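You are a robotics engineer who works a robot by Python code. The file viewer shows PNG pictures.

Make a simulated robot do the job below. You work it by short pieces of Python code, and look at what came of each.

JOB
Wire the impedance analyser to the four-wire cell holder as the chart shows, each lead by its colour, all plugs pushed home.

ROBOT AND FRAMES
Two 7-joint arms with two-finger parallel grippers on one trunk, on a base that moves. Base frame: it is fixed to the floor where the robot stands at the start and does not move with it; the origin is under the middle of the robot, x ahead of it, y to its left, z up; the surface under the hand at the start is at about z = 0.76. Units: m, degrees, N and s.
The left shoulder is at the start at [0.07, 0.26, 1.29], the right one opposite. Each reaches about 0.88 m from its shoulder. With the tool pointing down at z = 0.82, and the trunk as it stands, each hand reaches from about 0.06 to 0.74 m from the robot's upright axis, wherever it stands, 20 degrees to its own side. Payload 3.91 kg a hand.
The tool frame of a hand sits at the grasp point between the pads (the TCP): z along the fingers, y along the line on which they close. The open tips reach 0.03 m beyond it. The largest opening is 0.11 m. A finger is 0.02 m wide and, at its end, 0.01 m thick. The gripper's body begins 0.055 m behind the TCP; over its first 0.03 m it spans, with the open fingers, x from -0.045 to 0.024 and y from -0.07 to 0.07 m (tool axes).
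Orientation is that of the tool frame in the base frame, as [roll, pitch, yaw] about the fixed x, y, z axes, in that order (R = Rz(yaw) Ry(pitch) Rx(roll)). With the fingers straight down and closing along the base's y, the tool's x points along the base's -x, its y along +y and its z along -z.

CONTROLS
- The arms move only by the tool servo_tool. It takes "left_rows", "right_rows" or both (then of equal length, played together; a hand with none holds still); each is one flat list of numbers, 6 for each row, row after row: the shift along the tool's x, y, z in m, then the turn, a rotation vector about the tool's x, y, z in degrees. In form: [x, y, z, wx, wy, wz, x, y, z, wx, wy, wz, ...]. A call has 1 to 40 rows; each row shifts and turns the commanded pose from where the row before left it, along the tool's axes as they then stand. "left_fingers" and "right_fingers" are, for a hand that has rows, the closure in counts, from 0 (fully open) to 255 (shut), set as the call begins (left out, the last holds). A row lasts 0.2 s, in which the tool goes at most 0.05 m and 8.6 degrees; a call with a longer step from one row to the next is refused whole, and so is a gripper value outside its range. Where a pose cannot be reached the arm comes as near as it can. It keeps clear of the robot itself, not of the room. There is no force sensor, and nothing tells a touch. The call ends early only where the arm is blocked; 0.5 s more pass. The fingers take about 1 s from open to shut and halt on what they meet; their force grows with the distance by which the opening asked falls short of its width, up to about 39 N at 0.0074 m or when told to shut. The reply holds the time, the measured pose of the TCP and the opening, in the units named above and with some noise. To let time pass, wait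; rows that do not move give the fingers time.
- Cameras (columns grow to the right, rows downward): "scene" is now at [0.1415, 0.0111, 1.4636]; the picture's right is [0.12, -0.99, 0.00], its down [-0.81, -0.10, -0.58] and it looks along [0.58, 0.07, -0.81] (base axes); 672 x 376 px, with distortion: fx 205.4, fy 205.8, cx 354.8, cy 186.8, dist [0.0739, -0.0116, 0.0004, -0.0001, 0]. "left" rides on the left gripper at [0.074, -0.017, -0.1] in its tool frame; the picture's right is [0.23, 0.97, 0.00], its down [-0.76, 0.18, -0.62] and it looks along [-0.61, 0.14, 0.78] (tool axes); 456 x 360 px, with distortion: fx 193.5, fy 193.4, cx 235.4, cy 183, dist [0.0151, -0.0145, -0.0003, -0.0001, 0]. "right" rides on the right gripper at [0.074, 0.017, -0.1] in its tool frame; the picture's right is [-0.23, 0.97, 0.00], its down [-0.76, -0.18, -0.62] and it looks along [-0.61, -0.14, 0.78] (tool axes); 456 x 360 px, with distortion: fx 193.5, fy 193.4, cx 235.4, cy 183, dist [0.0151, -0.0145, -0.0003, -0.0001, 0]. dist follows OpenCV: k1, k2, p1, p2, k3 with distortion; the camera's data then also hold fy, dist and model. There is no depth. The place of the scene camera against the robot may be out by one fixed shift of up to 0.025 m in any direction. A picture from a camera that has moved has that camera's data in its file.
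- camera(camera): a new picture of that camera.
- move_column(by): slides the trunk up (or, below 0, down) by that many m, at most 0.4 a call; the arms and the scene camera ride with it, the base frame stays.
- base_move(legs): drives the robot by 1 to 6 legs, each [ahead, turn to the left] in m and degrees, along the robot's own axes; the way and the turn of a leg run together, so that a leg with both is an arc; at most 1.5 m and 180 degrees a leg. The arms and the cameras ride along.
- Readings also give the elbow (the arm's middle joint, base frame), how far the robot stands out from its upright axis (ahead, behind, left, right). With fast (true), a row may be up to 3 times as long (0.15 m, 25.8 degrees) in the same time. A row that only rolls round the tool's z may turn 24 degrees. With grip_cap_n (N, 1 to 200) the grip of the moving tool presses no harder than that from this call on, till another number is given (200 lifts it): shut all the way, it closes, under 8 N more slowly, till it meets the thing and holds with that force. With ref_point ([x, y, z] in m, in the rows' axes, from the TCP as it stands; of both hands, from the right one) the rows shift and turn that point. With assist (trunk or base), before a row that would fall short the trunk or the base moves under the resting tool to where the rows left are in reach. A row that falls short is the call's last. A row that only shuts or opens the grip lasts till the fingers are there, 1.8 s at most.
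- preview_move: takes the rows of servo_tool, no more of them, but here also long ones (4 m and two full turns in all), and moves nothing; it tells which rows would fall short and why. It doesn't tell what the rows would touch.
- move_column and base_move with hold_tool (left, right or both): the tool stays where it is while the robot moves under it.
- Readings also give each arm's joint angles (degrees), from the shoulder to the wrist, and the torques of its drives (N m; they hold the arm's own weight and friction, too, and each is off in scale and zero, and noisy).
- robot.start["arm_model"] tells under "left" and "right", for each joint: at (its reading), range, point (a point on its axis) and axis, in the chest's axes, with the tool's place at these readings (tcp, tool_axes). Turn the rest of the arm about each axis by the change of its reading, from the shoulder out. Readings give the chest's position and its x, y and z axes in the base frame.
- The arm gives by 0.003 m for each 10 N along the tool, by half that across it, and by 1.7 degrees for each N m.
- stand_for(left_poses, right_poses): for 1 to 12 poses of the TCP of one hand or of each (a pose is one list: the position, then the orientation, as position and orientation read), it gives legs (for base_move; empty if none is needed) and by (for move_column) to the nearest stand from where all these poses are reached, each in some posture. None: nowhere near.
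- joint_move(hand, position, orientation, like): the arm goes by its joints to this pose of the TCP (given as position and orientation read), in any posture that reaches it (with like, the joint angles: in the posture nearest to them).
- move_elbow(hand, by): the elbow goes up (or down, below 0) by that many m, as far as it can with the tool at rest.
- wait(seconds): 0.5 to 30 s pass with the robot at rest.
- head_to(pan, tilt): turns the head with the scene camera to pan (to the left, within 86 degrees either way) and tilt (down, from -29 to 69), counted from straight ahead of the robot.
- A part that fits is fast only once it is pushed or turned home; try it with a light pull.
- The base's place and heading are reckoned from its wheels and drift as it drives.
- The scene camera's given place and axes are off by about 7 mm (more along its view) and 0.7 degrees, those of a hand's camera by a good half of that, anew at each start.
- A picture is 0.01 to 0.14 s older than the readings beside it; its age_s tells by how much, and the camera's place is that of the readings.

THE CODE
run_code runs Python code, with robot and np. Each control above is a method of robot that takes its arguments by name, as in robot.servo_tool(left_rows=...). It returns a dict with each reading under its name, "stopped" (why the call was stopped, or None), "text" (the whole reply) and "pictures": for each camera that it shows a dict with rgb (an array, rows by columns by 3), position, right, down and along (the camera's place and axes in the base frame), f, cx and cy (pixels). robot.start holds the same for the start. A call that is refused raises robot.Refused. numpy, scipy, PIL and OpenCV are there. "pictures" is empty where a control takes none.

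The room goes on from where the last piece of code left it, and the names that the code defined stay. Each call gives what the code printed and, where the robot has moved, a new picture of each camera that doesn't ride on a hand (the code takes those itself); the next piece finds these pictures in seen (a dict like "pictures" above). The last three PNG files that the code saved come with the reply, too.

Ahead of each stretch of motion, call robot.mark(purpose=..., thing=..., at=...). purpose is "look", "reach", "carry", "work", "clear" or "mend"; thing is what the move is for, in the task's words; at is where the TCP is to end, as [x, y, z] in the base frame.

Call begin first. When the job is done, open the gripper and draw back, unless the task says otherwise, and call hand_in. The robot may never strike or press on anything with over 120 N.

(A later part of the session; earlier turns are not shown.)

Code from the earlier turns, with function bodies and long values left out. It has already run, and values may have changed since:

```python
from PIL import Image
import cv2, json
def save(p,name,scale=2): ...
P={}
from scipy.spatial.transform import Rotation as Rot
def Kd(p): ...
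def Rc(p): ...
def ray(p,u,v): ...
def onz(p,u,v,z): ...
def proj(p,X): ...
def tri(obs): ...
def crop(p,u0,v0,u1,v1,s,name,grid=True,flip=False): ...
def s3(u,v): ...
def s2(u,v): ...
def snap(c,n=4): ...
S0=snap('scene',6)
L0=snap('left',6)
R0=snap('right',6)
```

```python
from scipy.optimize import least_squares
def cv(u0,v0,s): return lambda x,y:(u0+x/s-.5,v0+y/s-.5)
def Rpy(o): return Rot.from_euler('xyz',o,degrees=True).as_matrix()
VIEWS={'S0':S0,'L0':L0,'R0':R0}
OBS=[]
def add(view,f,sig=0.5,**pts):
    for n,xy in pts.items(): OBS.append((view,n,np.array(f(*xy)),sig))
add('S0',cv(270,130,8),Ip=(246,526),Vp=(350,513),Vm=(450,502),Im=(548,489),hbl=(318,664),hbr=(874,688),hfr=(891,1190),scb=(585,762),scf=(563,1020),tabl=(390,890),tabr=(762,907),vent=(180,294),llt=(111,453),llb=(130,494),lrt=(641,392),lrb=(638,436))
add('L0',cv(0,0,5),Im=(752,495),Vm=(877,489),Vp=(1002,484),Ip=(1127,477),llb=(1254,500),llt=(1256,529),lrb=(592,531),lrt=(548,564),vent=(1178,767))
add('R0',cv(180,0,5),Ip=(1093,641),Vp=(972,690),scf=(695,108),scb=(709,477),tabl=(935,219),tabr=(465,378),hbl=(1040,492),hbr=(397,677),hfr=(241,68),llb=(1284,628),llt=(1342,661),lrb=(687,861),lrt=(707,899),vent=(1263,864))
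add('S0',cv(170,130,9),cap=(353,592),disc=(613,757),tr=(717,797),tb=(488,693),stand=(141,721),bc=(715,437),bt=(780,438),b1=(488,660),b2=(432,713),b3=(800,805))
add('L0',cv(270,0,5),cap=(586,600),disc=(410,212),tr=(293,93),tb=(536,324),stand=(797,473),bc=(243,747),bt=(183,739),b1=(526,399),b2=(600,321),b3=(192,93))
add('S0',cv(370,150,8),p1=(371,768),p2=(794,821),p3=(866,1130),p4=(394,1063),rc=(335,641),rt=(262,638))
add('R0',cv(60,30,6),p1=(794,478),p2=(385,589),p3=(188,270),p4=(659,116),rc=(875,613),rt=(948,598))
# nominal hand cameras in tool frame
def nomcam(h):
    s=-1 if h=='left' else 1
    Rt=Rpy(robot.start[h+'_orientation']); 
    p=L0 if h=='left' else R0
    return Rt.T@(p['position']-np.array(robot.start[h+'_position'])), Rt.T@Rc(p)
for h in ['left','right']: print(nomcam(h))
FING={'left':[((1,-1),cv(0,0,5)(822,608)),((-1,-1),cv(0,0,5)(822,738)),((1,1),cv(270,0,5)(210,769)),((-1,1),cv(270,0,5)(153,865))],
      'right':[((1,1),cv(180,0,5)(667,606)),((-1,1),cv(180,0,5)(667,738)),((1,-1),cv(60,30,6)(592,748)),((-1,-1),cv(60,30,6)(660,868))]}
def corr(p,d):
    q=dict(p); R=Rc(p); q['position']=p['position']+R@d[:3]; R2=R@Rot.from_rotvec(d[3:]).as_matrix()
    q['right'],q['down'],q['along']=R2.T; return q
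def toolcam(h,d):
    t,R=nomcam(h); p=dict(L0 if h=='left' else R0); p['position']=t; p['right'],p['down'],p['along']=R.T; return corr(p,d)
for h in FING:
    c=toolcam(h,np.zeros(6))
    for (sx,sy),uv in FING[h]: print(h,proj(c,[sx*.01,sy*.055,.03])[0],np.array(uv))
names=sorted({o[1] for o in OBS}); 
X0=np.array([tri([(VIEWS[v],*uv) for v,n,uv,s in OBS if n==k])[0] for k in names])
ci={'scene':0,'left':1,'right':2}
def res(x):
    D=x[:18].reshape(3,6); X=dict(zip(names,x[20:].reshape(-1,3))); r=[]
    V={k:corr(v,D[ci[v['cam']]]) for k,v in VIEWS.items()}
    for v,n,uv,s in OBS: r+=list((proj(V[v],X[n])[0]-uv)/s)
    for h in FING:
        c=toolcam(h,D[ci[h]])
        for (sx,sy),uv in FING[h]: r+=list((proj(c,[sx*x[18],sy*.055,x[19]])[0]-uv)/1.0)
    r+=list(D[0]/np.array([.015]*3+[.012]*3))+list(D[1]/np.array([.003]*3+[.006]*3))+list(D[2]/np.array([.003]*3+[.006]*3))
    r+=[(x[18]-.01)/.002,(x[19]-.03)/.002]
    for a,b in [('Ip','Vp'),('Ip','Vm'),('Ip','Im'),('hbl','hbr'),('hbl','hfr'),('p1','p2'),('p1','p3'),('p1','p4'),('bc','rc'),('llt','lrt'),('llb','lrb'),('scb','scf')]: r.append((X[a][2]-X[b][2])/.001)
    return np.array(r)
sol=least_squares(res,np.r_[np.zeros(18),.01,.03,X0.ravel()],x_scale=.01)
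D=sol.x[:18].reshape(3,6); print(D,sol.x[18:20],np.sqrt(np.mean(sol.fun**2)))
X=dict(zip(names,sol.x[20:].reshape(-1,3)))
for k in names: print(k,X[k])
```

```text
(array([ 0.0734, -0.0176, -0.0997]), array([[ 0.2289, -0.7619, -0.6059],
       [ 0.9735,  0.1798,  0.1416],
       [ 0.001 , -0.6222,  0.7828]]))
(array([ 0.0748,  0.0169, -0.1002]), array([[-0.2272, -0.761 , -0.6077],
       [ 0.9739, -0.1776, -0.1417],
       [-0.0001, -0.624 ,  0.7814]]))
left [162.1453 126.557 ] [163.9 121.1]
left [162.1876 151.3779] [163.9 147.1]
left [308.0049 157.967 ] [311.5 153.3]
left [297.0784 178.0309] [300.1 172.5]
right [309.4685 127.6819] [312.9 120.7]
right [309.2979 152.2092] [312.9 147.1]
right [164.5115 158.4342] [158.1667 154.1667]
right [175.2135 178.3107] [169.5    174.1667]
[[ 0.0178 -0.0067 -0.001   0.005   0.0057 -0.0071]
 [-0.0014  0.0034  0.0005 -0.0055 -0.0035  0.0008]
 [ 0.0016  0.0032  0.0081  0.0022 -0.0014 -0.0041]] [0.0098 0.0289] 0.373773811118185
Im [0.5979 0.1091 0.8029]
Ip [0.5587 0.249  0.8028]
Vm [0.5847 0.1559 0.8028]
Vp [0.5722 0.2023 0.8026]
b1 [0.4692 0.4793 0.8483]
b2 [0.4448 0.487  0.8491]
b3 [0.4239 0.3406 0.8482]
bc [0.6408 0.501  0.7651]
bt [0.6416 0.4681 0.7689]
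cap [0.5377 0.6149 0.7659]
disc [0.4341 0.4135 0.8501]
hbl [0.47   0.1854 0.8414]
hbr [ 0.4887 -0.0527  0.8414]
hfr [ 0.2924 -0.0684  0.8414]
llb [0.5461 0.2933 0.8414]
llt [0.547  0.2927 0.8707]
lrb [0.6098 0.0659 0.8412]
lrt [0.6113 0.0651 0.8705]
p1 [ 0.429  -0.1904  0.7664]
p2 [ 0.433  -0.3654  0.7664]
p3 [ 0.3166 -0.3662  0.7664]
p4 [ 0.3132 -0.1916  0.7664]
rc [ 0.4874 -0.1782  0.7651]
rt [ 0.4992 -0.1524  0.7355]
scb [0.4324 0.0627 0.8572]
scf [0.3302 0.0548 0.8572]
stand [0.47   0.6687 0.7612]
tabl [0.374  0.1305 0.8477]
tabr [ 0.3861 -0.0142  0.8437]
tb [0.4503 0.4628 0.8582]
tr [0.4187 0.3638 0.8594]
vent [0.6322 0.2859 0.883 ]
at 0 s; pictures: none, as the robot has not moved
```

```python
DC={'scene':D[0].copy(),'left':D[1].copy(),'right':D[2].copy()}
def cc(p): return corr(p,DC[p['cam']])
ZT=0.759
Sc=cc(S0)
for n,(u,v) in dict(yl=(330,479),ylt=(308,478),yr=(745,500),yrt=(766,501),bl=(315,514),blt=(291,513),br=(748,537),brt=(770,537),kr=(1560,513),krt=(1581,514),klt=(1134,482),rl=(1235,691),rlt=(1208,690),rr=(1772,729),rrt=(1795,729),cap2=(1523,591)).items():
    print(n,onz(Sc,*s3(u,v),ZT+.006))
for n,(u,v) in dict(edgeL=(100,857),edgeM=(1000,888),edgeR=(1900,962),back=(1200,465),back2=(1700,485),back3=(300,422),chartfootL=(565,450),chartfootR=(840,467),boxfl=(1535,868),boxfr=(1800,890),standfr=(472,788),standbr=(556,632)).items():
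    print(n,onz(Sc,*s3(u,v),ZT))
print('black rear',onz(cc(L0),83,162.3,ZT+.006),onz(cc(L0),94,163.5,ZT+.006))
AM=robot.start['arm_model']
def fk(h,q):
    m=AM[h]; R=np.eye(3); t=np.zeros(3); pts=[];axs=[]
    for i in range(7):
        a=np.array(m['axis'][i]);a=a/np.linalg.norm(a);p=np.array(m['point'][i])
        pts.append(R@p+t);axs.append(R@a)
        Ri=Rot.from_rotvec(a*np.radians(q[i]-m['at'][i])).as_matrix()
        t=t+R@(p-Ri@p);R=R@Ri
    return R@np.array(m['tcp'])+t, R@np.array(m['tool_axes']).T, np.array(pts), np.array(axs)
def toolR(head,tilt,lean=0):
    # pin points along heading 'head'; fingers lean forward by tilt; lean rolls about the pin
    f=np.array([np.cos(np.radians(head)),np.sin(np.radians(head)),0]);l=np.array([-f[1],f[0],0]);u=np.array([0,0,1.])
    t=np.radians(tilt); z=f*np.sin(t)-u*np.cos(t); y=l; x=np.cross(y,z)
    return Rot.from_rotvec(f*np.radians(lean)).as_matrix()@np.stack([x,y,z],1)
def rpy(R): return list(Rot.from_matrix(R).as_euler('xyz',degrees=True))
def ik(h,p,R,base=(0,0,0),zc=1.29,q0=None,n=12):
    Rb=Rot.from_euler('z',base[2],degrees=True).as_matrix()
    pl=Rb.T@(np.array(p)-np.array([base[0],base[1],zc]));Rl=Rb.T@R
    rg=np.array(AM[h]['range']);best=None;rs=np.random.RandomState(0)
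    for k in range(n):
        qi=np.array(q0 if q0 is not None else AM[h]['at'],float) if k==0 else rs.uniform(rg[:,0],rg[:,1])
        qi=np.clip(qi,rg[:,0]+.1,rg[:,1]-.1)
        def f(q):
            P_,R_,_,_=fk(h,q)
            return np.r_[(P_-pl)*1000,Rot.from_matrix(R_@Rl.T).as_rotvec()*300,0.3*((q-rg.mean(1))/(rg[:,1]-rg[:,0])*2)**4]
        s=least_squares(f,qi,bounds=(rg[:,0],rg[:,1]),max_nfev=60)
        e=np.linalg.norm(s.fun[:6])
        if best is None or s.cost<best[2]: best=(s.x,e,s.cost)
        if q0 is not None and e<0.5: break
    return np.round(best[0]),round(best[1],1)
TH=18
def pose(G,head,tilt=TH,lean=0):
    R=toolR(head,tilt,lean); return list(np.array(G)-R[:,2]*0.024)+rpy(R)
tests={'L blue':('left',pose([.641,.501,.765],-90)),'L yel':('left',pose([.705,.535,.765],-90)),'L Vm':('left',pose([.565,.15,.803],15.6)),'L hold':('left',pose([.24,.1,.8],4.5)),
'R red':('right',pose([.487,-.178,.765],92)),'R black':('right',pose([.79,-.065,.765],92)),'R Ip':('right',pose([.54,.244,.803],15.6)),'R hold':('right',pose([.24,0,.8],4.5))}
for k,(h,ps) in tests.items():
    r=robot.stand_for(**{h+'_poses':[[float(a) for a in ps]]}); print(k,r['text'])
```

```text
yl [0.6626 1.1029 0.765 ]
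ylt [0.6604 1.1317 0.765 ]
yr [0.703  0.5323 0.765 ]
yrt [0.7052 0.5019 0.765 ]
bl [0.6014 1.0724 0.765 ]
blt [0.599  1.1025 0.765 ]
br [0.6375 0.4997 0.765 ]
brt [0.6414 0.47   0.765 ]
kr [ 0.8296 -0.6485  0.765 ]
krt [ 0.831  -0.6761  0.765 ]
klt [ 0.8165 -0.0376  0.765 ]
rl [ 0.4865 -0.1787  0.765 ]
rlt [ 0.4835 -0.1464  0.765 ]
rr [ 0.5248 -0.7645  0.765 ]
rrt [ 0.5284 -0.7883  0.765 ]
cap2 [ 0.6825 -0.5583  0.765 ]
edgeL [0.1894 0.9325 0.759 ]
edgeM [0.245  0.0661 0.759 ]
edgeR [ 0.3072 -0.7627  0.759 ]
back [ 0.8722 -0.14    0.759 ]
back2 [ 0.9155 -0.8647  0.759 ]
back3 [0.7681 1.2405 0.759 ]
chartfootL [0.7684 0.8404 0.759 ]
chartfootR [0.7927 0.4228 0.759 ]
boxfl [ 0.3381 -0.4692  0.759 ]
boxfr [ 0.3571 -0.7096  0.759 ]
standfr [0.2823 0.6397 0.759 ]
standbr [0.4678 0.669  0.759 ]
black rear [ 0.817  -0.0832  0.765 ] [ 0.8144 -0.0557  0.765 ]
L blue legs: [[0.0, 63.4], [0.1677, 0.0], [0.0, -63.4]]
by: -0.2
L yel legs: [[0.0, 63.4], [0.3354, 0.0], [0.0, -63.4]]
by: -0.1
L Vm legs: []
by: 0.0
L hold legs: []
by: 0.0
R red legs: []
by: 0.0
R black legs: [[0.0, -45.0], [0.1061, 0.0], [0.0, 75.0]]
by: -0.2
R Ip legs: [[0.0, 63.4], [0.1677, 0.0], [0.0, -63.4]]
by: 0.0
R hold legs: []
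by: 0.0
at 0 s; pictures: scene
```

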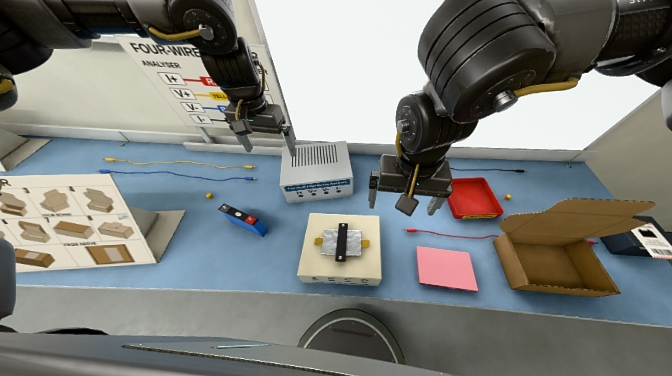

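```python
import time
def fk_fast_setup(h):
    m=AM[h]; A=np.array(m['axis']);A/=np.linalg.norm(A,axis=1)[:,None]
    Ks=np.array([[[0,-a[2],a[1]],[a[2],0,-a[0]],[-a[1],a[0],0]] for a in A])
    T=np.array(m['tool_axes']).T;u,s,v=np.linalg.svd(T)
    return A,np.array(m['point']),Ks,Ks@Ks,np.array(m['at']),np.array(m['tcp']),u@v,np.array(m['range'])
FS={h:fk_fast_setup(h) for h in AM}
def fk(h,q):
    A,Pp,Ks,K2,at,tcp,T,rg=FS[h];R=np.eye(3);t=np.zeros(3);pts=np.zeros((7,3));axs=np.zeros((7,3));d=np.radians(q-at)
    for i in range(7):
        pts[i]=R@Pp[i]+t;axs[i]=R@A[i]
        Ri=np.eye(3)+np.sin(d[i])*Ks[i]+(1-np.cos(d[i]))*K2[i]
        t=t+R@(Pp[i]-Ri@Pp[i]);R=R@Ri
    return R@tcp+t,R@T,pts,axs
def logR(R):
    return cv2.Rodrigues(R)[0][:,0]
def ik1(h,pl,Rl,q,it=60):
    rg=FS[h][7];q=np.array(q,float)
    for k in range(it):
        P_,R_,pts,axs=fk(h,q);e=np.r_[pl-P_,.3*logR(Rl@R_.T)]
        if np.linalg.norm(e)<2e-4:break
        J=np.r_[np.cross(axs,P_-pts).T,.3*axs.T];fr=np.ones(7,bool)
        for _ in range(3):
            Jf=J*fr;dq=np.degrees(Jf.T@np.linalg.solve(Jf@Jf.T+4e-4*np.eye(6),e))
            bad=((q<=rg[:,0]+.4)&(dq<0))|((q>=rg[:,1]-.4)&(dq>0))
            if not (bad&fr).any():break
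            fr&=~bad
        dq*=min(1,15/max(1e-9,np.abs(dq).max()));q=np.clip(q+dq,rg[:,0]+.3,rg[:,1]-.3)
    return q,np.linalg.norm(e)
def ik(h,ps,base=(0,0,0),zc=1.29,n=5,q0=None):
    Rb=Rot.from_euler('z',base[2],degrees=True).as_matrix()
    pl=Rb.T@(np.array(ps[:3])-np.array([base[0],base[1],zc]));Rl=Rb.T@Rpy(ps[3:]);rg=FS[h][7];rs=np.random.RandomState(1);best=None
    for k in range(n):
        q,e=ik1(h,pl,Rl,(AM[h]['at'] if q0 is None else q0) if k==0 else rs.uniform(rg[:,0],rg[:,1]))
        if best is None or e<best[1]:best=(q,e,k)
        if e<3e-4:break
    return best
tests['R black']=('right',pose([.816,-.068,.765],92));tests['R Im']=('right',pose([.58,.104,.803],15.6));tests['L Vp']=('left',pose([.553,.197,.803],15.6));tests['L Ip']=('left',pose([.54,.244,.803],15.6))
tests['L black']=('left',pose([.816,-.068,.765],92))
print(list(tests))
t0=time.time()
for base in [(0,0,0),(.05,0,0),(.1,0,0),(.15,0,0),(0,0,-25),(.05,0,-25),(0,0,25),(.05,0,25),(.1,0,25)]:
  for zc in [1.29,1.19,1.09]:
    print(base,zc,[ '%d%s'%(round(b[1]*1000),'*' if b[2] else '') for b in [ik(h,ps,base,zc,3) for h,ps in tests.values()]])
print(time.time()-t0)
```

```text
['L blue', 'L yel', 'L Vm', 'L hold', 'R red', 'R black', 'R Ip', 'R hold', 'R Im', 'L Vp', 'L Ip', 'L black']
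(0, 0, 0) 1.29 ['32', '91', '0', '0', '96*', '143*', '138', '0*', '70', '0', '0', '196*']
(0, 0, 0) 1.19 ['5', '65', '0*', '24*', '142*', '119*', '111', '36*', '42', '0*', '0*', '168']
(0, 0, 0) 1.09 ['0', '59', '45*', '112*', '174*', '106*', '91', '32', '27', '42', '33*', '153*']
(0.05, 0, 0) 1.29 ['0', '56', '0*', '0', '103*', '104*', '124', '13*', '51', '0', '0', '160']
(0.05, 0, 0) 1.19 ['0', '30', '0*', '40*', '159*', '77*', '97', '37*', '24', '0*', '0*', '125']
(0.05, 0, 0) 1.09 ['0', '27', '64*', '128*', '210', '65*', '78', '67', '3', '56*', '23*', '122']
(0.1, 0, 0) 1.29 ['0', '21', '0*', '0', '81*', '64*', '112', '0*', '34', '0*', '0*', '125']
(0.1, 0, 0) 1.19 ['0', '0', '11*', '44*', '166*', '38*', '86', '45*', '5', '10*', '9*', '98*']
(0.1, 0, 0) 1.09 ['0', '0', '80*', '141*', '194', '25*', '70', '104', '0', '54*', '22*', '81*']
(0.15, 0, 0) 1.29 ['0', '0', '0*', '0*', '108*', '26*', '101', '0*', '16', '0*', '0*', '89*']
(0.15, 0, 0) 1.19 ['0', '0', '21*', '36*', '156', '0*', '81', '54*', '0', '13*', '0*', '64']
(0.15, 0, 0) 1.09 ['0', '0', '66*', '96*', '200', '0*', '70', '119*', '0', '58*', '32*', '58']
(0, 0, -25) 1.29 ['0', '46', '0*', '0', '80*', '370*', '305', '21', '247', '0*', '0', '94*']
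(0, 0, -25) 1.19 ['0', '7', '8*', '69*', '99*', '337*', '275', '50', '212', '0*', '0*', '64*']
(0, 0, -25) 1.09 ['0', '17', '0*', '162*', '121*', '316', '247', '55', '181', '0*', '0*', '43']
(0.05, 0, -25) 1.29 ['0', '9', '0*', '0*', '64*', '329*', '282', '40*', '221', '0*', '0*', '60*']
(0.05, 0, -25) 1.19 ['0', '0', '15*', '73', '112*', '300*', '256', '72', '186', '8*', '0*', '28']
(0.05, 0, -25) 1.09 ['0', '0', '0*', '169', '143*', '275', '229', '78', '158', '4*', '13*', '5*']
(0, 0, 25) 1.29 ['115', '181', '0', '54', '92*', '61*', '0', '0*', '0*', '0', '0', '324']
(0, 0, 25) 1.19 ['98', '158', '0', '109', '157*', '33*', '0', '37*', '0', '0', '0', '303*']
(0, 0, 25) 1.09 ['78', '143', '0', '134', '225*', '19*', '0', '69', '0', '0', '0', '319*']
(0.05, 0, 25) 1.29 ['87', '145', '0', '18*', '93*', '23*', '0', '8*', '0', '0', '0', '287']
(0.05, 0, 25) 1.19 ['61', '119', '0', '87*', '156*', '0*', '0', '47*', '0', '0', '0', '272']
(0.05, 0, 25) 1.09 ['50', '97', '1', '149', '216', '12*', '0', '88', '0', '0', '0', '288*']
(0.1, 0, 25) 1.29 ['51', '109', '0', '0', '89*', '0*', '0', '22*', '0', '0', '0', '248']
(0.1, 0, 25) 1.19 ['24', '81', '9', '101*', '149*', '0*', '0', '60*', '0', '7', '1', '244']
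(0.1, 0, 25) 1.09 ['8', '73', '36', '171', '198', '54*', '0', '115', '0', '33', '26', '251']
34.62109637260437
at 0 s; pictures: none, as the robot has not moved
```

```python
def fkv(h,Q):
    A,Pp,Ks,K2,at,tcp,T,rg=FS[h];n=len(Q);R=np.tile(np.eye(3),(n,1,1));t=np.zeros((n,3));pts=np.zeros((n,7,3));axs=np.zeros((n,7,3));d=np.radians(Q-at)
    for i in range(7):
        pts[:,i]=R@Pp[i]+t;axs[:,i]=R@A[i]
        Ri=np.eye(3)+np.sin(d[:,i])[:,None,None]*Ks[i]+(1-np.cos(d[:,i]))[:,None,None]*K2[i]
        t=t+np.einsum('nij,nj->ni',R,Pp[i]-Ri@Pp[i]);R=R@Ri
    return R@tcp+t,R@T,pts,axs
def ikall(h,ps,base=(0,0,0),zc=1.29,n=60,it=50):
    Rb=Rot.from_euler('z',base[2],degrees=True).as_matrix()
    pl=Rb.T@(np.array(ps[:3])-np.array([base[0],base[1],zc]));Rl=Rb.T@Rpy(ps[3:]);rg=FS[h][7].copy();rs=np.random.RandomState(1)
    Q=rs.uniform([-20,-10,-130,10,-80,-110,-180],[130,90,60,130,80,110,180],(n,7));lo=rg[:,0]+.3;hi=rg[:,1]-.3;lo[6]=-999;hi[6]=999
    for k in range(it):
        P_,R_,pts,axs=fkv(h,Q);e=np.c_[pl-P_,.3*Rot.from_matrix(Rl@R_.transpose(0,2,1)).as_rotvec()]
        J=np.concatenate([np.cross(axs,P_[:,None]-pts),.3*axs],2).transpose(0,2,1);fr=np.ones((n,7),bool)
        for _ in range(2):
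            Jf=J*fr[:,None];dq=np.degrees(np.einsum('nij,ni->nj',Jf,np.linalg.solve(Jf@Jf.transpose(0,2,1)+3e-4*np.eye(6),e[...,None])[...,0]))
            fr&=~(((Q<=lo+.1)&(dq<0))|((Q>=hi-.1)&(dq>0)))
        dq*=np.minimum(1,20/np.maximum(1e-9,np.abs(dq).max(1)))[:,None];Q=np.clip(Q+dq,lo,hi)
    Q[:,6]=Q[:,6]%360;err=np.linalg.norm(e,axis=1);E=pts[:,3]@Rb.T+np.array([base[0],base[1],zc])
    return Q,err,E
def show(h,ps,base=(0,0,0),zc=1.29,m=4,tag=''):
    Q,err,E=ikall(h,ps,base,zc);ok=err<5e-4
    if not ok.any(): print(tag,h,base,zc,'NO',round(err.min()*1000));return
    Q=Q[ok];E=E[ok];o=np.argsort(E[:,2]);idx=o[np.unique(np.linspace(0,len(o)-1,m).round().astype(int))]
    print(tag,h,base,zc,ok.sum())
    for i in idx: print('    ',Q[i].round().astype(int),E[i].round(2))
for k,(h,ps) in tests.items():
    b,z={'L yel':((.1,0,0),1.19),'L blue':((.1,0,0),1.19),'R black':((.05,0,25),1.19),'R Ip':((.05,0,25),1.19),'R Im':((.05,0,25),1.19)}.get(k,((0,0,0),1.29))
    show(h,ps,b,z,tag=k)
show('left',pose([.6,.6,.765],90),tag='far blue')
show('right',pose([.48,-.3,.765],-90),tag='far red')
```

```text
L blue left (0.1, 0, 0) 1.19 27
     [ 65  49 -67  44 -84   4 351] [0.42 0.53 1.09]
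     [ 69  50 -79  48 -79  12 355] [0.42 0.53 1.1 ]
     [  79   52 -105   56  -65   25    7] [0.42 0.54 1.13]
     [  95   48 -147   66  -31   38   32] [0.44 0.53 1.19]
L yel left (0.1, 0, 0) 1.19 52
     [  52   23   37   36  -14 -101  245] [0.45 0.42 1.  ]
     [  71   28 -147    3  -41   77   17] [0.49 0.42 1.06]
     [  77   31 -143   15  -42   68   16] [0.49 0.44 1.09]
     [  82   36 -147   29  -31   62   27] [0.48 0.47 1.12]
L Vm left (0, 0, 0) 1.29 42
     [ 20   3 -27  90   2 -94  40] [0.23 0.27 0.95]
     [ 27  -1 -10  80 -77 -94 102] [0.27 0.25 0.97]
     [ 65  18 -89  81 -73 -40 164] [0.4  0.35 1.13]
     [  92    1 -147   88  -38  -14  193] [0.45 0.25 1.28]
L hold left (0, 0, 0) 1.29 27
     [ -17    5  -30  131  -61 -106   93] [-0.02  0.28  0.92]
     [ -23   -8  -14  131  -84 -107   93] [-0.05  0.2   0.93]
     [  23   26  -95  131    9 -106   90] [0.2  0.4  0.96]
     [  53    9 -145  131   63 -106   88] [0.36 0.3  1.04]
R red right (0, 0, 0) 1.29 45
     [  15   -8   -2   88   41 -107  232] [ 0.2  -0.21  0.94]
     [  25  -23   48   84  -68 -111  298] [ 0.24 -0.14  0.97]
     [ 63  33 -97  87 -53  -8  45] [ 0.37 -0.44  1.14]
     [  86   20 -147   91  -15    3   68] [ 0.43 -0.38  1.24]
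R black right (0.05, 0, 25) 1.19 55
     [  46    5   31   55   -4 -100  271] [ 0.51 -0.13  0.95]
     [ 76  17 -95   2 -73  26  11] [ 0.58 -0.13  1.1 ]
     [ 75  14  78   3  73 -34 191] [ 0.59 -0.17  1.11]
     [  91   30 -147   54  -20   37   72] [ 0.6  -0.22  1.17]
R Ip right (0.05, 0, 25) 1.19 48
     [  29  -12  -33   89  -19 -108   62] [ 0.37 -0.03  0.88]
     [  30  -23  -11   82  -68 -114   91] [0.34 0.01 0.9 ]
     [  45   -5  -71   81   70 -115    9] [ 0.44 -0.03  0.93]
     [ 107  -22 -147   88  -36    2  209] [0.46 0.08 1.27]
R hold right (0, 0, 0) 1.29 26
     [  -4    3  -54  120  -49 -110   96] [ 0.06 -0.26  0.91]
     [ -15  -11  -33  118  -84 -114  102] [-0.   -0.17  0.93]
     [  32    9 -109  121   31 -108   75] [ 0.26 -0.29  0.96]
     [  52   -8 -143  118   84 -114   64] [ 0.35 -0.19  1.04]
R Im right (0.05, 0, 25) 1.19 40
     [  19   -5  -16  109  -19 -113   43] [ 0.34 -0.11  0.84]
     [  31   12  -51  108   42 -115   19] [ 0.44 -0.17  0.88]
     [  82   17 -101  104  -81  -29  186] [ 0.59 -0.13  1.13]
     [ 108   -1 -147  108  -38  -14  201] [ 0.55 -0.03  1.28]
L Vp left (0, 0, 0) 1.29 43
     [ 16   3 -13  94 -21 -94  49] [0.21 0.28 0.94]
     [ 23  -2   3  85 -83 -97  96] [0.25 0.25 0.96]
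     [ 62  25 -86  87 -74 -42 161] [0.38 0.39 1.13]
     [  92    9 -147   93  -37  -19  189] [0.45 0.3  1.28]
L Ip left (0, 0, 0) 1.29 42
     [ 13   4  -5  99 -20 -94  40] [0.18 0.28 0.93]
     [ 20  -4  14  90 -84 -99  84] [0.23 0.24 0.95]
     [ 61  32 -86  93 -71 -41 159] [0.37 0.44 1.13]
     [  92   16 -147   97  -35  -22  184] [0.44 0.35 1.28]
L black left (0, 0, 0) 1.29 NO 201
far blue left (0, 0, 0) 1.29 36
     [ 43  23   3  32  11 -72  62] [0.33 0.41 1.06]
     [ 46  28  -7  28 -22 -69  96] [0.33 0.44 1.08]
     [ 57  29 -28   7 -35 -53 112] [0.37 0.43 1.13]
     [ 71  20 147  26  25  36 280] [0.39 0.41 1.15]
far red right (0, 0, 0) 1.29 39
     [  13    8   -8   92  -28 -108  123] [ 0.19 -0.31  0.93]
     [  15   15  -25   93    9 -107  102] [ 0.19 -0.35  0.94]
     [  28   22  -59   85   72 -115   66] [ 0.25 -0.38  0.98]
     [  86   13 -147   89  -50   -7  258] [ 0.44 -0.33  1.24]
at 0 s; pictures: none, as the robot has not moved
```

```python
for b in [(0,0,20),(0,0,30)]:
    show('right',pose([.487,-.178,.765],92),b,tag='red',m=5)
    show('right',pose([.54,.244,.803],15.6),b,tag='Ip',m=5)
    show('right',pose([.5,-.3,.765],-88),b,tag='far red',m=5)
    show('right',pose([.235,.12,.80],4.5),b,tag='hold A',m=5)
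    show('right',pose([.245,-.02,.80],4.5),b,tag='hold D',m=5)
r=robot.preview_move(right_rows=[0.14,0.1,0.29,0,0,0]); print(r['text'])
r=robot.preview_move(right_rows=[0.14,0.1,0.29,0,0,0, 0.15,0,0,0,0,0]); print(r['text'])
r=robot.preview_move(left_rows=[0.28,-0.2,0.27,0,0,0]+[0.02,0,0,0,0,0]*12); print(r['text'])
```

```text
red right (0, 0, 20) 1.29 47
     [   3    3   11  104   55 -115  225] [ 0.21 -0.23  0.91]
     [  26  -22   77  104  -55 -115  272] [ 0.27 -0.06  0.97]
     [ 34  59 -64 104 -56 -19  45] [ 0.39 -0.47  1.11]
     [ 55  60 -97 105 -41 -14  51] [ 0.42 -0.46  1.17]
     [  84   50 -146  106  -14  -10   62] [ 0.49 -0.4   1.24]
Ip right (0, 0, 20) 1.29 45
     [ 33 -14 -42  63  10 -84  38] [ 0.32 -0.04  1.  ]
     [ 36 -12 -40  62 -17 -84  62] [ 0.34 -0.05  1.01]
     [ 32 -23 -37  55  49 -77 358] [0.29 0.   1.02]
     [ 65 -11 -89  47 -66 -37 144] [ 0.43 -0.01  1.14]
     [  85  -23 -146   58  -41    4  187] [0.42 0.05 1.24]
far red right (0, 0, 20) 1.29 42
     [   3    5   29  103  -48 -110  124] [ 0.21 -0.25  0.92]
     [  -3   20    1  105    9 -108   98] [ 0.21 -0.34  0.93]
     [   4   34  -29  102   61 -112   75] [ 0.27 -0.39  0.97]
     [ 53  53 -87  98 -83 -34 246] [ 0.44 -0.42  1.14]
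     [  85   40 -146  103  -50  -19  260] [ 0.51 -0.34  1.24]
hold A right (0, 0, 20) 1.29 24
     [   4   -2  -62  111  -38 -115  112] [ 0.18 -0.17  0.91]
     [   4   -2  -62  111  -38 -115  112] [ 0.18 -0.17  0.91]
     [  17    3  -82  112   -2 -113   99] [ 0.26 -0.17  0.93]
     [  31    1 -106  111   37 -115   85] [ 0.33 -0.14  0.96]
     [  32    1 -106  111   38 -115   85] [ 0.33 -0.13  0.96]
hold D right (0, 0, 20) 1.29 24
     [ -11   14  -47  131  -46 -111  106] [ 0.13 -0.3   0.92]
     [ -21    1  -27  131  -71 -112  107] [ 0.05 -0.25  0.93]
     [  15   25  -87  131   -3 -111  105] [ 0.29 -0.31  0.95]
     [  36   21 -117  131   28 -111  104] [ 0.38 -0.25  0.99]
     [  51    8 -142  131   57 -111  103] [ 0.43 -0.16  1.03]
red right (0, 0, 30) 1.29 43
     [  -1   -3   33  110   39 -115  227] [ 0.21 -0.17  0.91]
     [  25  -19   85  110  -40 -115  256] [ 0.28 -0.03  0.96]
     [ 71   5 128 107  80 -29  88] [ 0.52 -0.06  1.15]
     [ 47  73 -97 111 -31 -16  50] [ 0.45 -0.45  1.19]
     [  81   65 -147  111  -11  -14   57] [ 0.51 -0.4   1.24]
Ip right (0, 0, 30) 1.29 49
     [ 28  -4 -37  77   9 -90  42] [ 0.34 -0.05  0.97]
     [ 31  -3 -30  74 -35 -90  78] [ 0.36 -0.05  0.98]
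     [ 31 -23 -22  62  77 -70 326] [0.29 0.05 1.01]
     [ 69   3 -97  65 -69 -33 164] [ 0.49 -0.    1.15]
     [  89  -11 -147   73  -39   -4  196] [0.46 0.07 1.26]
far red right (0, 0, 30) 1.29 42
     [   2   -1   52  108  -61 -111  123] [ 0.23 -0.19  0.91]
     [ -14   20   12  110   19 -107   91] [ 0.21 -0.34  0.94]
     [ 41 -14  80 105  81 -36 310] [ 0.38 -0.01  1.01]
     [ 48  66 -91 106 -74 -33 250] [ 0.48 -0.41  1.17]
     [  83   55 -147  109  -49  -25  259] [ 0.54 -0.34  1.24]
hold A right (0, 0, 30) 1.29 NO 3
hold D right (0, 0, 30) 1.29 23
     [ -18   14  -39  134  -52 -112  115] [ 0.15 -0.3   0.93]
     [ -24    5  -26  134  -68 -112  115] [ 0.09 -0.27  0.93]
     [  11   29  -84  134   -8 -113  117] [ 0.33 -0.29  0.95]
     [  35   25 -119  134   22 -112  119] [ 0.42 -0.21  0.99]
     [  50   12 -144  134   49 -112  120] [ 0.46 -0.11  1.03]
every row is in reach
right hand would fall short: row 2 (row 2: the arm would meet the robot's body; short by 0.079 m and 0.0 degrees; the last pose is in reach with the trunk moved by 0.05 m; with assist the robot looks for a place from which the rows are in reach)
left hand would fall short: row 1, 2, 3, 4, 5, 6, 7, 8, 9, 10, 11, 12, 13 (row 1: joint 5, 7 at its end (1 is at the shoulder); short by 0.342 m and 0.0 degrees; no clear posture reaches the last pose from here; it does with the base -0.1 m ahead and 0.0 to the left; it does with the tool turned by [-21.0, 21.0, 0.0] degrees about the base axes; with assist the robot looks for a place from which the rows are in reach)
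at 0 s; pictures: scene
```

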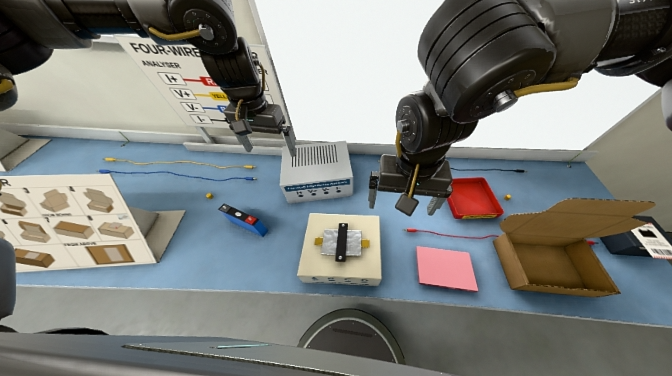

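```python
def marg(h,ps,base,zc):
    Q,err,E=ikall(h,ps,base,zc,n=50,it=40);ok=(err<5e-4)&(Q[:,6]<172)&(Q[:,5]<40)
    if not ok.any(): return None
    Q=Q[ok];E=E[ok];rg=FS[h][7];m=np.minimum(Q-rg[:,0],rg[:,1]-Q).min(1);i=m.argmax()
    return Q[i].round().astype(int).tolist(),int(m[i]),E[i].round(2).tolist()
for b in [(-.08,0,20),(-.08,0,25),(-.12,0,25)]:
  for zc in [1.29,1.24]:
    print(b,zc)
    for tag,ps in dict(red=pose([.487,-.178,.765],92),Ip=pose([.545,.245,.803],15.6),far=pose([.5,-.3,.765],-88),A=pose([.23,.12,.80],4.5),D=pose([.24,-.02,.80],4.5),Ahi=pose([.23,.12,.90],4.5)).items(): print('   ',tag,marg('right',ps,b,zc))
```

```text
(-0.08, 0, 20) 1.29
    red ([65, 55, -104, 89, -41, -2, 48], 42, [0.38, -0.42, 1.18])
    Ip ([54, -13, -43, 32, -33, -64, 76], 10, [0.33, -0.02, 1.09])
    far ([9, 18, 5, 90, -2, -104, 101], 10, [0.2, -0.31, 0.94])
    A ([21, 6, -78, 110, 11, -109, 82], 6, [0.21, -0.18, 0.94])
    D ([11, 27, -70, 128, 4, -105, 83], 9, [0.19, -0.33, 0.95])
    Ahi None
(-0.08, 0, 20) 1.24
    red ([74, 58, -110, 97, -43, -2, 54], 37, [0.38, -0.43, 1.17])
    Ip ([57, -11, -41, 38, -50, -68, 91], 11, [0.34, -0.02, 1.06])
    far ([10, 20, 6, 97, 1, -113, 97], 2, [0.21, -0.31, 0.9])
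    A None
    D ([63, 10, -145, 137, 77, -113, 85], 2, [0.4, -0.16, 1.05])
    Ahi None
(-0.08, 0, 25) 1.29
    red ([58, 62, -98, 93, -41, -4, 47], 43, [0.38, -0.42, 1.18])
    Ip ([55, -5, -50, 38, -51, -60, 99], 18, [0.36, -0.02, 1.09])
    far ([4, 19, 13, 94, -2, -105, 99], 10, [0.2, -0.3, 0.94])
    A ([15, 8, -69, 113, -2, -110, 90], 4, [0.21, -0.18, 0.93])
    D ([7, 29, -66, 131, -1, -106, 90], 9, [0.21, -0.33, 0.95])
    Ahi None
(-0.08, 0, 25) 1.24
    red ([70, 66, -106, 101, -43, -3, 53], 41, [0.39, -0.44, 1.17])
    Ip ([58, -4, -45, 43, -64, -65, 110], 18, [0.37, -0.02, 1.06])
    far ([5, 20, 13, 101, 2, -113, 95], 1, [0.21, -0.31, 0.89])
    A None
    D ([-21, -20, 2, 140, -69, -112, 73], 3, [-0.05, -0.13, 0.9])
    Ahi None
(-0.12, 0, 25) 1.29
    red ([61, 59, -98, 84, -42, 2, 45], 41, [0.36, -0.4, 1.18])
    Ip ([55, -8, -38, 29, -31, -62, 72], 15, [0.31, -0.01, 1.1])
    far ([10, 20, 12, 85, -1, -102, 98], 12, [0.19, -0.29, 0.95])
    A ([16, 10, -65, 111, 3, -108, 81], 7, [0.18, -0.19, 0.93])
    D ([2, 27, -54, 129, 1, -103, 77], 11, [0.15, -0.33, 0.94])
    Ahi None
(-0.12, 0, 25) 1.24
    red ([75, 62, -110, 92, -42, 3, 51], 36, [0.36, -0.41, 1.18])
    Ip ([60, -6, -41, 34, -51, -64, 91], 17, [0.33, -0.01, 1.07])
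    far ([11, 22, 12, 93, 2, -111, 95], 4, [0.2, -0.3, 0.9])
    A None
    D ([62, 20, -140, 137, 78, -111, 79], 4, [0.38, -0.18, 1.05])
    Ahi None
at 0 s; pictures: none, as the robot has not moved
```

```python
def mm(h,ps,b,zc):
    r=marg(h,ps,b,zc); return '--' if r is None else '%d'%r[1]
T=dict(red=pose([.487,-.178,.765],92),redhi=pose([.49,-.1,.9],80),Iphi=pose([.51,.235,.9],15.6),Ip=pose([.545,.245,.803],15.6),far=pose([.5,-.3,.765],-88,25),farhi=pose([.42,-.2,.9],-50,25),Ahi=pose([.24,.1,.89],4.5,25),A=pose([.23,.12,.80],4.5,25),D=pose([.24,-.02,.80],4.5,25))
print(list(T))
for b in [(0,0,20),(-.04,0,25),(-.08,0,25)]:
  for zc in [1.29,1.34,1.39]:
    print(b,zc,[mm('right',ps,b,zc) for ps in T.values()])
```

```text
['red', 'redhi', 'Iphi', 'Ip', 'far', 'farhi', 'Ahi', 'A', 'D']
(0, 0, 20) 1.29 ['39', '20', '11', '13', '5', '--', '--', '0', '0']
(0, 0, 20) 1.34 ['47', '26', '11', '12', '14', '--', '--', '8', '9']
(0, 0, 20) 1.39 ['51', '32', '14', '8', '23', '5', '2', '17', '17']
(-0.04, 0, 25) 1.29 ['43', '23', '12', '19', '7', '--', '--', '1', '3']
(-0.04, 0, 25) 1.34 ['50', '29', '15', '17', '15', '--', '--', '9', '11']
(-0.04, 0, 25) 1.39 ['52', '36', '19', '13', '27', '7', '3', '18', '19']
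(-0.08, 0, 25) 1.29 ['43', '31', '14', '18', '9', '--', '--', '4', '7']
(-0.08, 0, 25) 1.34 ['48', '36', '17', '14', '17', '--', '--', '12', '16']
(-0.08, 0, 25) 1.39 ['51', '40', '20', '--', '30', '8', '6', '21', '23']
at 0 s; pictures: none, as the robot has not moved
```

```python
ST={}
def upd(r):
    global ST
    ST={k:v for k,v in r.items() if k not in('pictures',)}; return r
def brief(r):
    print({k:r[k] for k in r if k in('stopped','clock','left_position','left_orientation','left_finger_gap','left_joint angles','left_elbow','right_position','right_orientation','right_finger_gap','right_joint angles','right_elbow','robot x, y, heading','chest position')})
robot.mark(purpose='reach',thing='red lead',at=[0.487,-0.185,0.79])
r=upd(robot.base_move(legs=[[-0.05,25]]));brief(r)
r=upd(robot.move_column(by=0.10));print(r['text'])
S1=snap('scene');L1=snap('left');R1=snap('right')
save(S1,'scene.png',3);save(L1,'left.png');save(R1,'right.png')
```

```text
{'stopped': None, 'clock': 2.3, 'left_position': [0.3167, 0.4501, 1.0964], 'left_orientation': [-180.0, 0.0, -155.2], 'left_finger_gap': 0.1098, 'left_joint angles': [107.2, 35.3, -103.5, 102.5, -83.7, 12.9, 156.3], 'left_elbow': [0.1063, 0.5638, 1.3793], 'right_position': [0.326, 0.0769, 1.1191], 'right_orientation': [179.9, 0.0, -155.3], 'right_finger_gap': 0.1101, 'right_joint angles': [106.8, 12.2, -88.5, 127.8, -83.7, 16.1, -153.3], 'right_elbow': [0.4743, -0.112, 1.3998], 'robot x, y, heading': [-0.0517, -0.0077, 24.4], 'chest position': [-0.048, -0.0099, 1.2887]}
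clock: 4.2
left_position: [0.3169, 0.4494, 1.1946]
left_orientation: [-180.0, -0.1, -155.2]
left_finger_gap: 0.1098
left_joint angles: [107.0, 35.4, -103.3, 102.6, -83.8, 12.8, 156.3]
left_joint torques: [33.48, -1.97, 10.1, -3.58, -0.21, 0.3, -0.06]
left_elbow: [0.1088, 0.5645, 1.4802]
right_position: [0.327, 0.0797, 1.2187]
right_orientation: [180.0, -0.1, -155.3]
right_finger_gap: 0.1101
right_joint angles: [106.8, 12.2, -88.4, 127.8, -83.8, 16.0, -153.3]
right_joint torques: [18.54, 2.0, 5.07, -2.3, -0.13, 0.1, 0.2]
right_elbow: [0.4714, -0.1075, 1.4977]
trunk travel left (down, up): [-0.9, 0.04]
robot x, y, heading: [-0.0517, -0.0077, 24.4]
stands out: [0.577, 0.284, 0.528, 0.377]
chest position: [-0.0479, -0.0101, 1.391]
chest axes: [[0.9077, 0.4196, -0.0008], [-0.4196, 0.9077, -0.0002], [0.0006, 0.0005, 1.0]]
head pan, tilt: [6.8, 54.5]
at 4 s; pictures: scene, left.png, right.png
```

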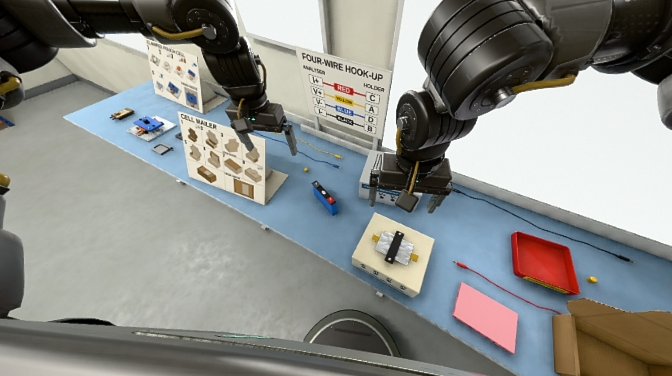

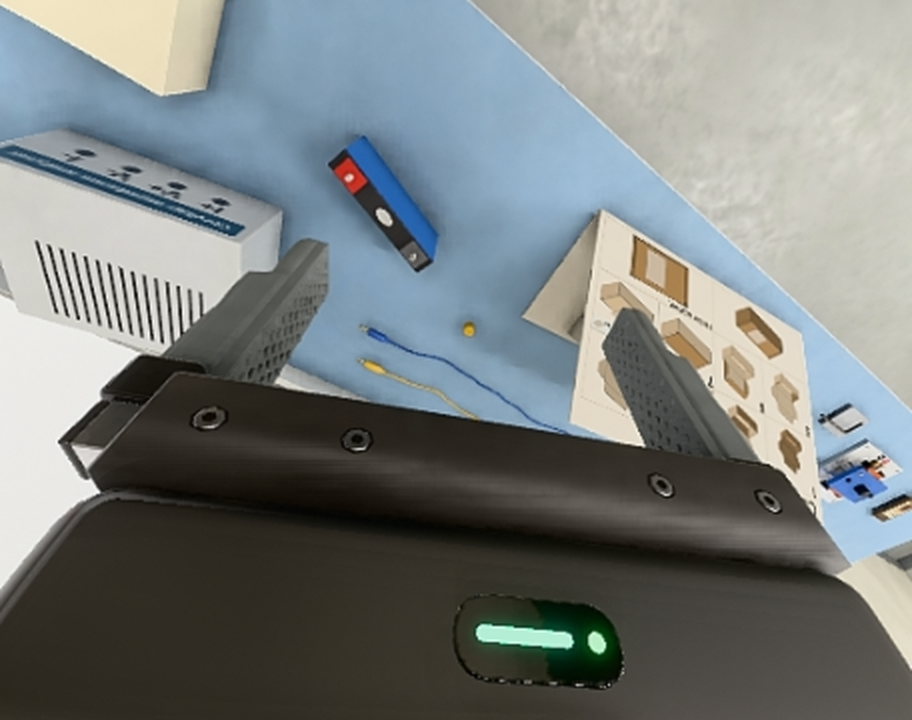

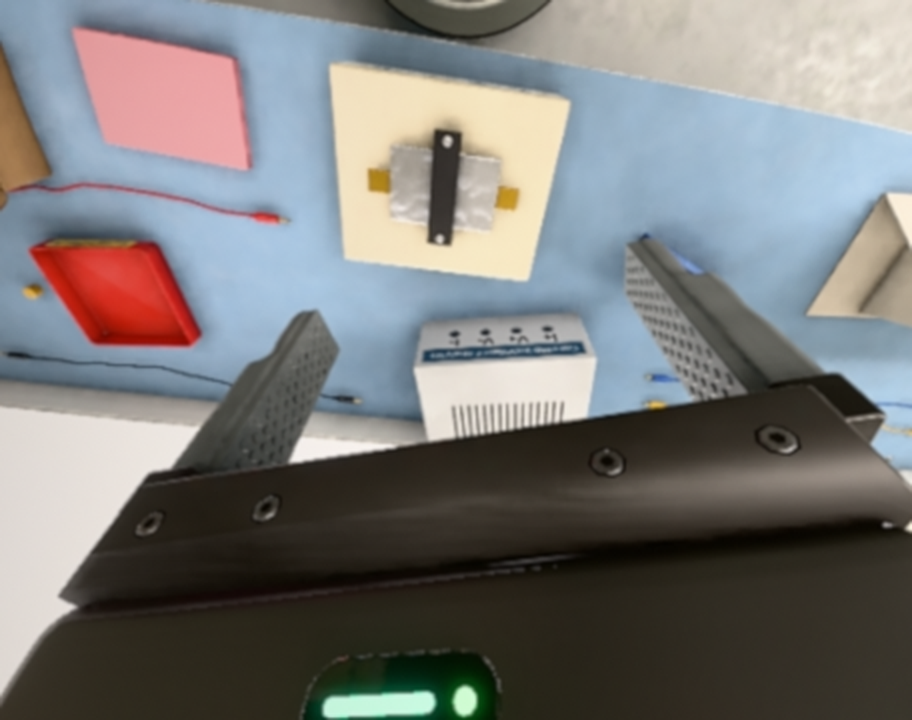

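```python
crop(S1,285,40,405,150,9,'a.png',grid=False)
crop(S1,340,200,480,310,9,'b.png')
crop(R1,150,10,320,230,6,'c.png')
```

```text
at 4 s; pictures: a.png, b.png, c.png
```

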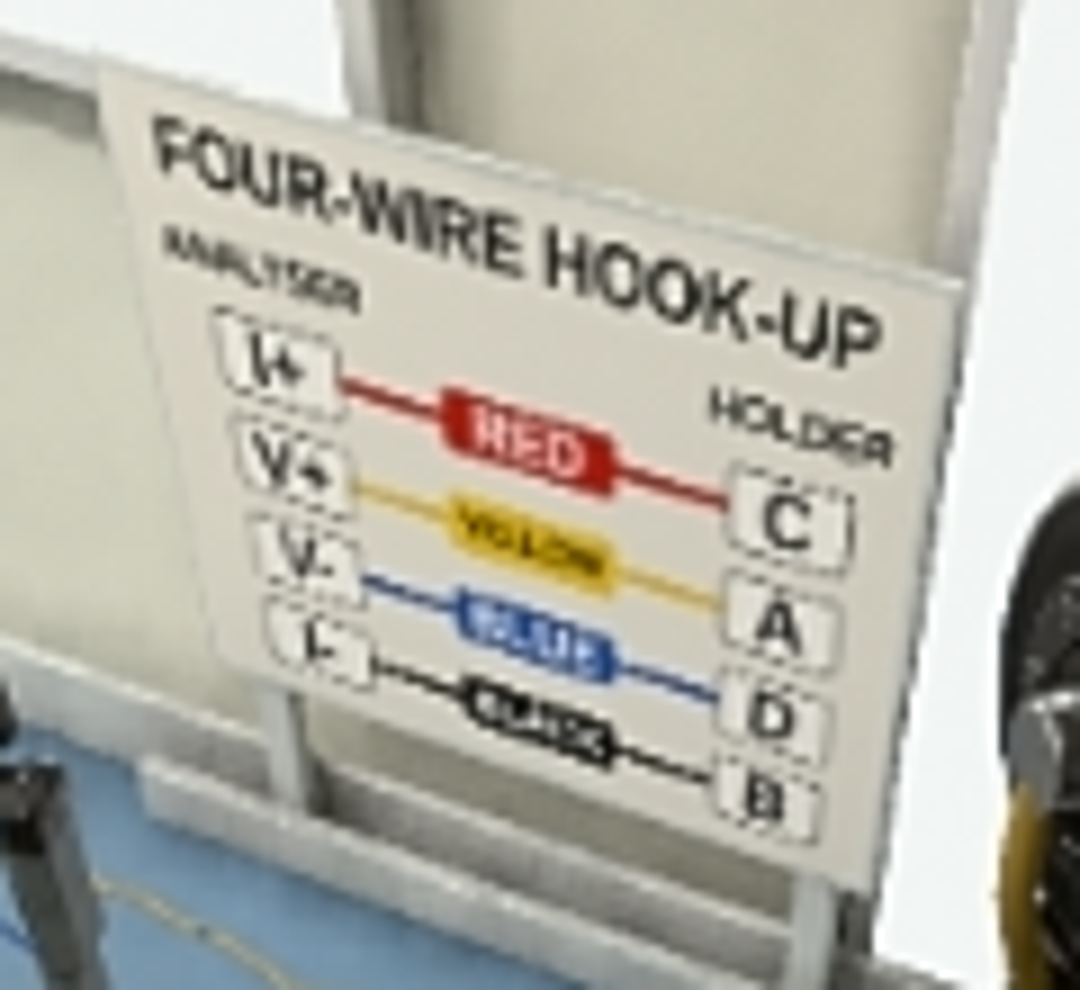

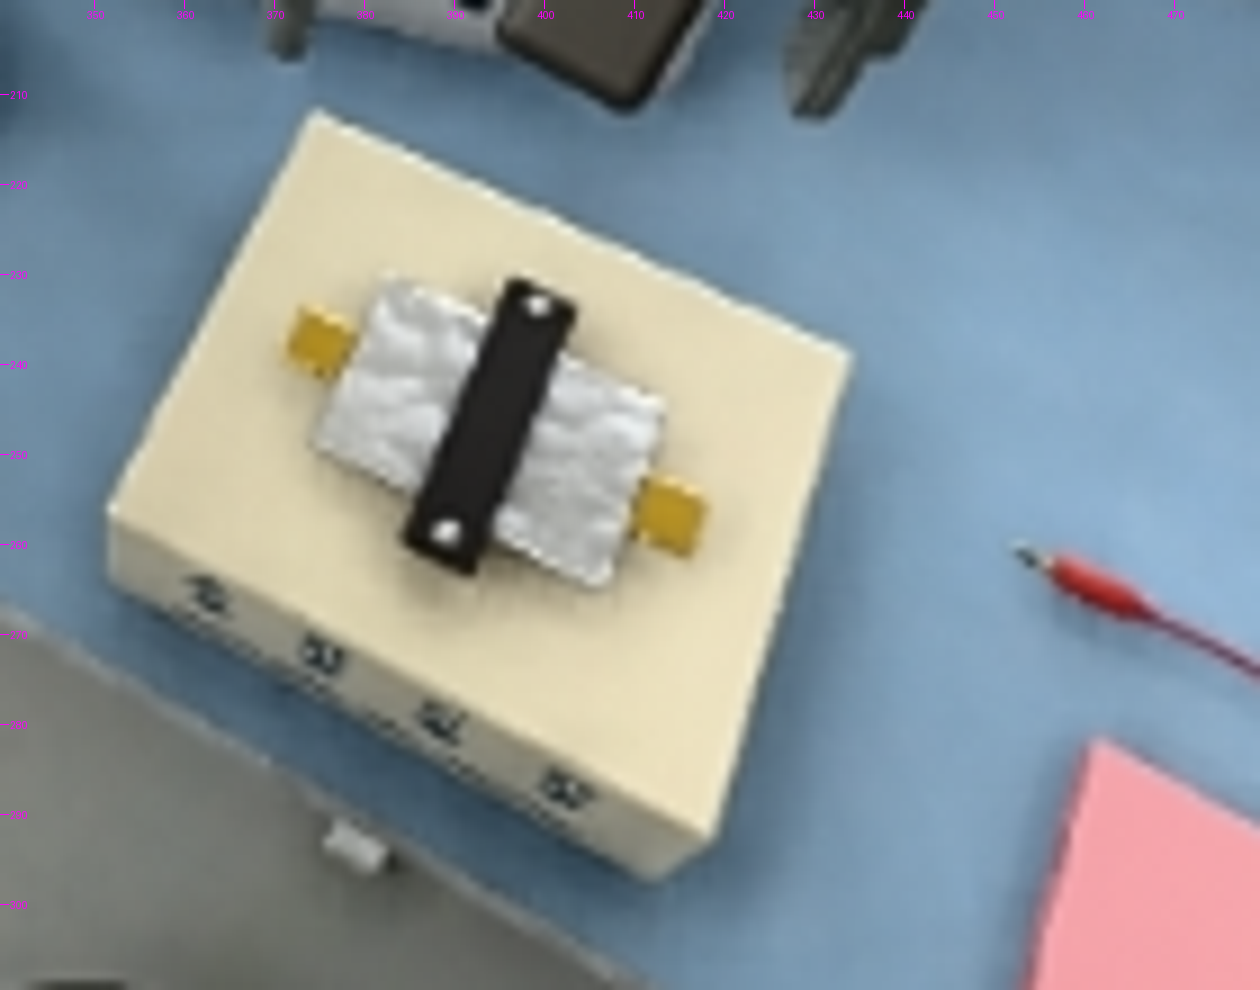

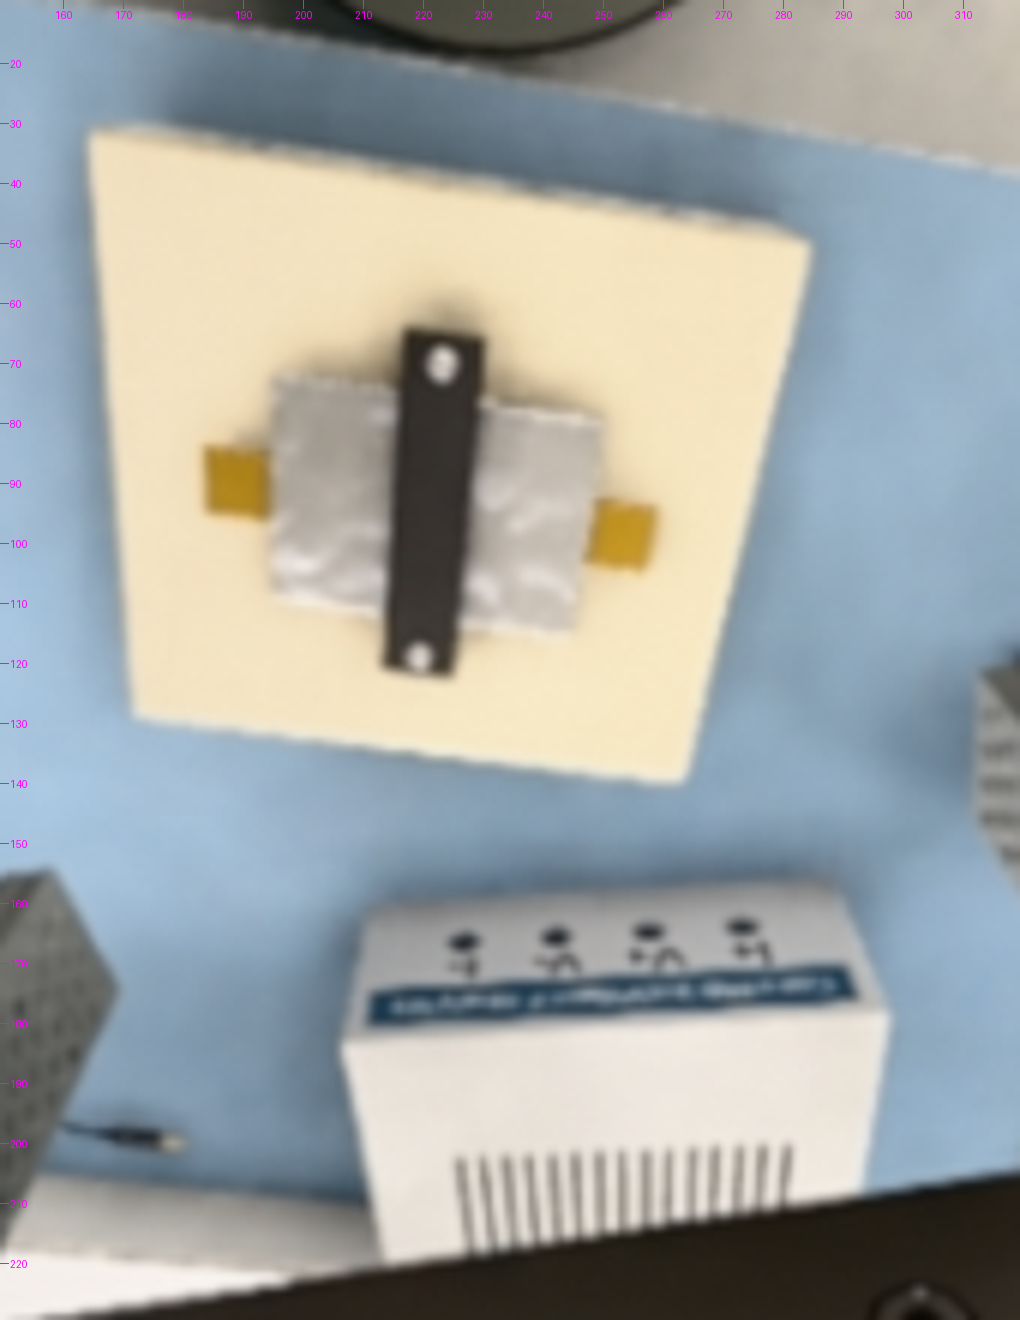

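```python
crop(L1,0,0,270,200,5,'a.png')
crop(R1,0,0,200,230,6,'b.png')
crop(S1,430,140,672,376,5,'c.png')
```

```text
at 4 s; pictures: a.png, b.png, c.png
```

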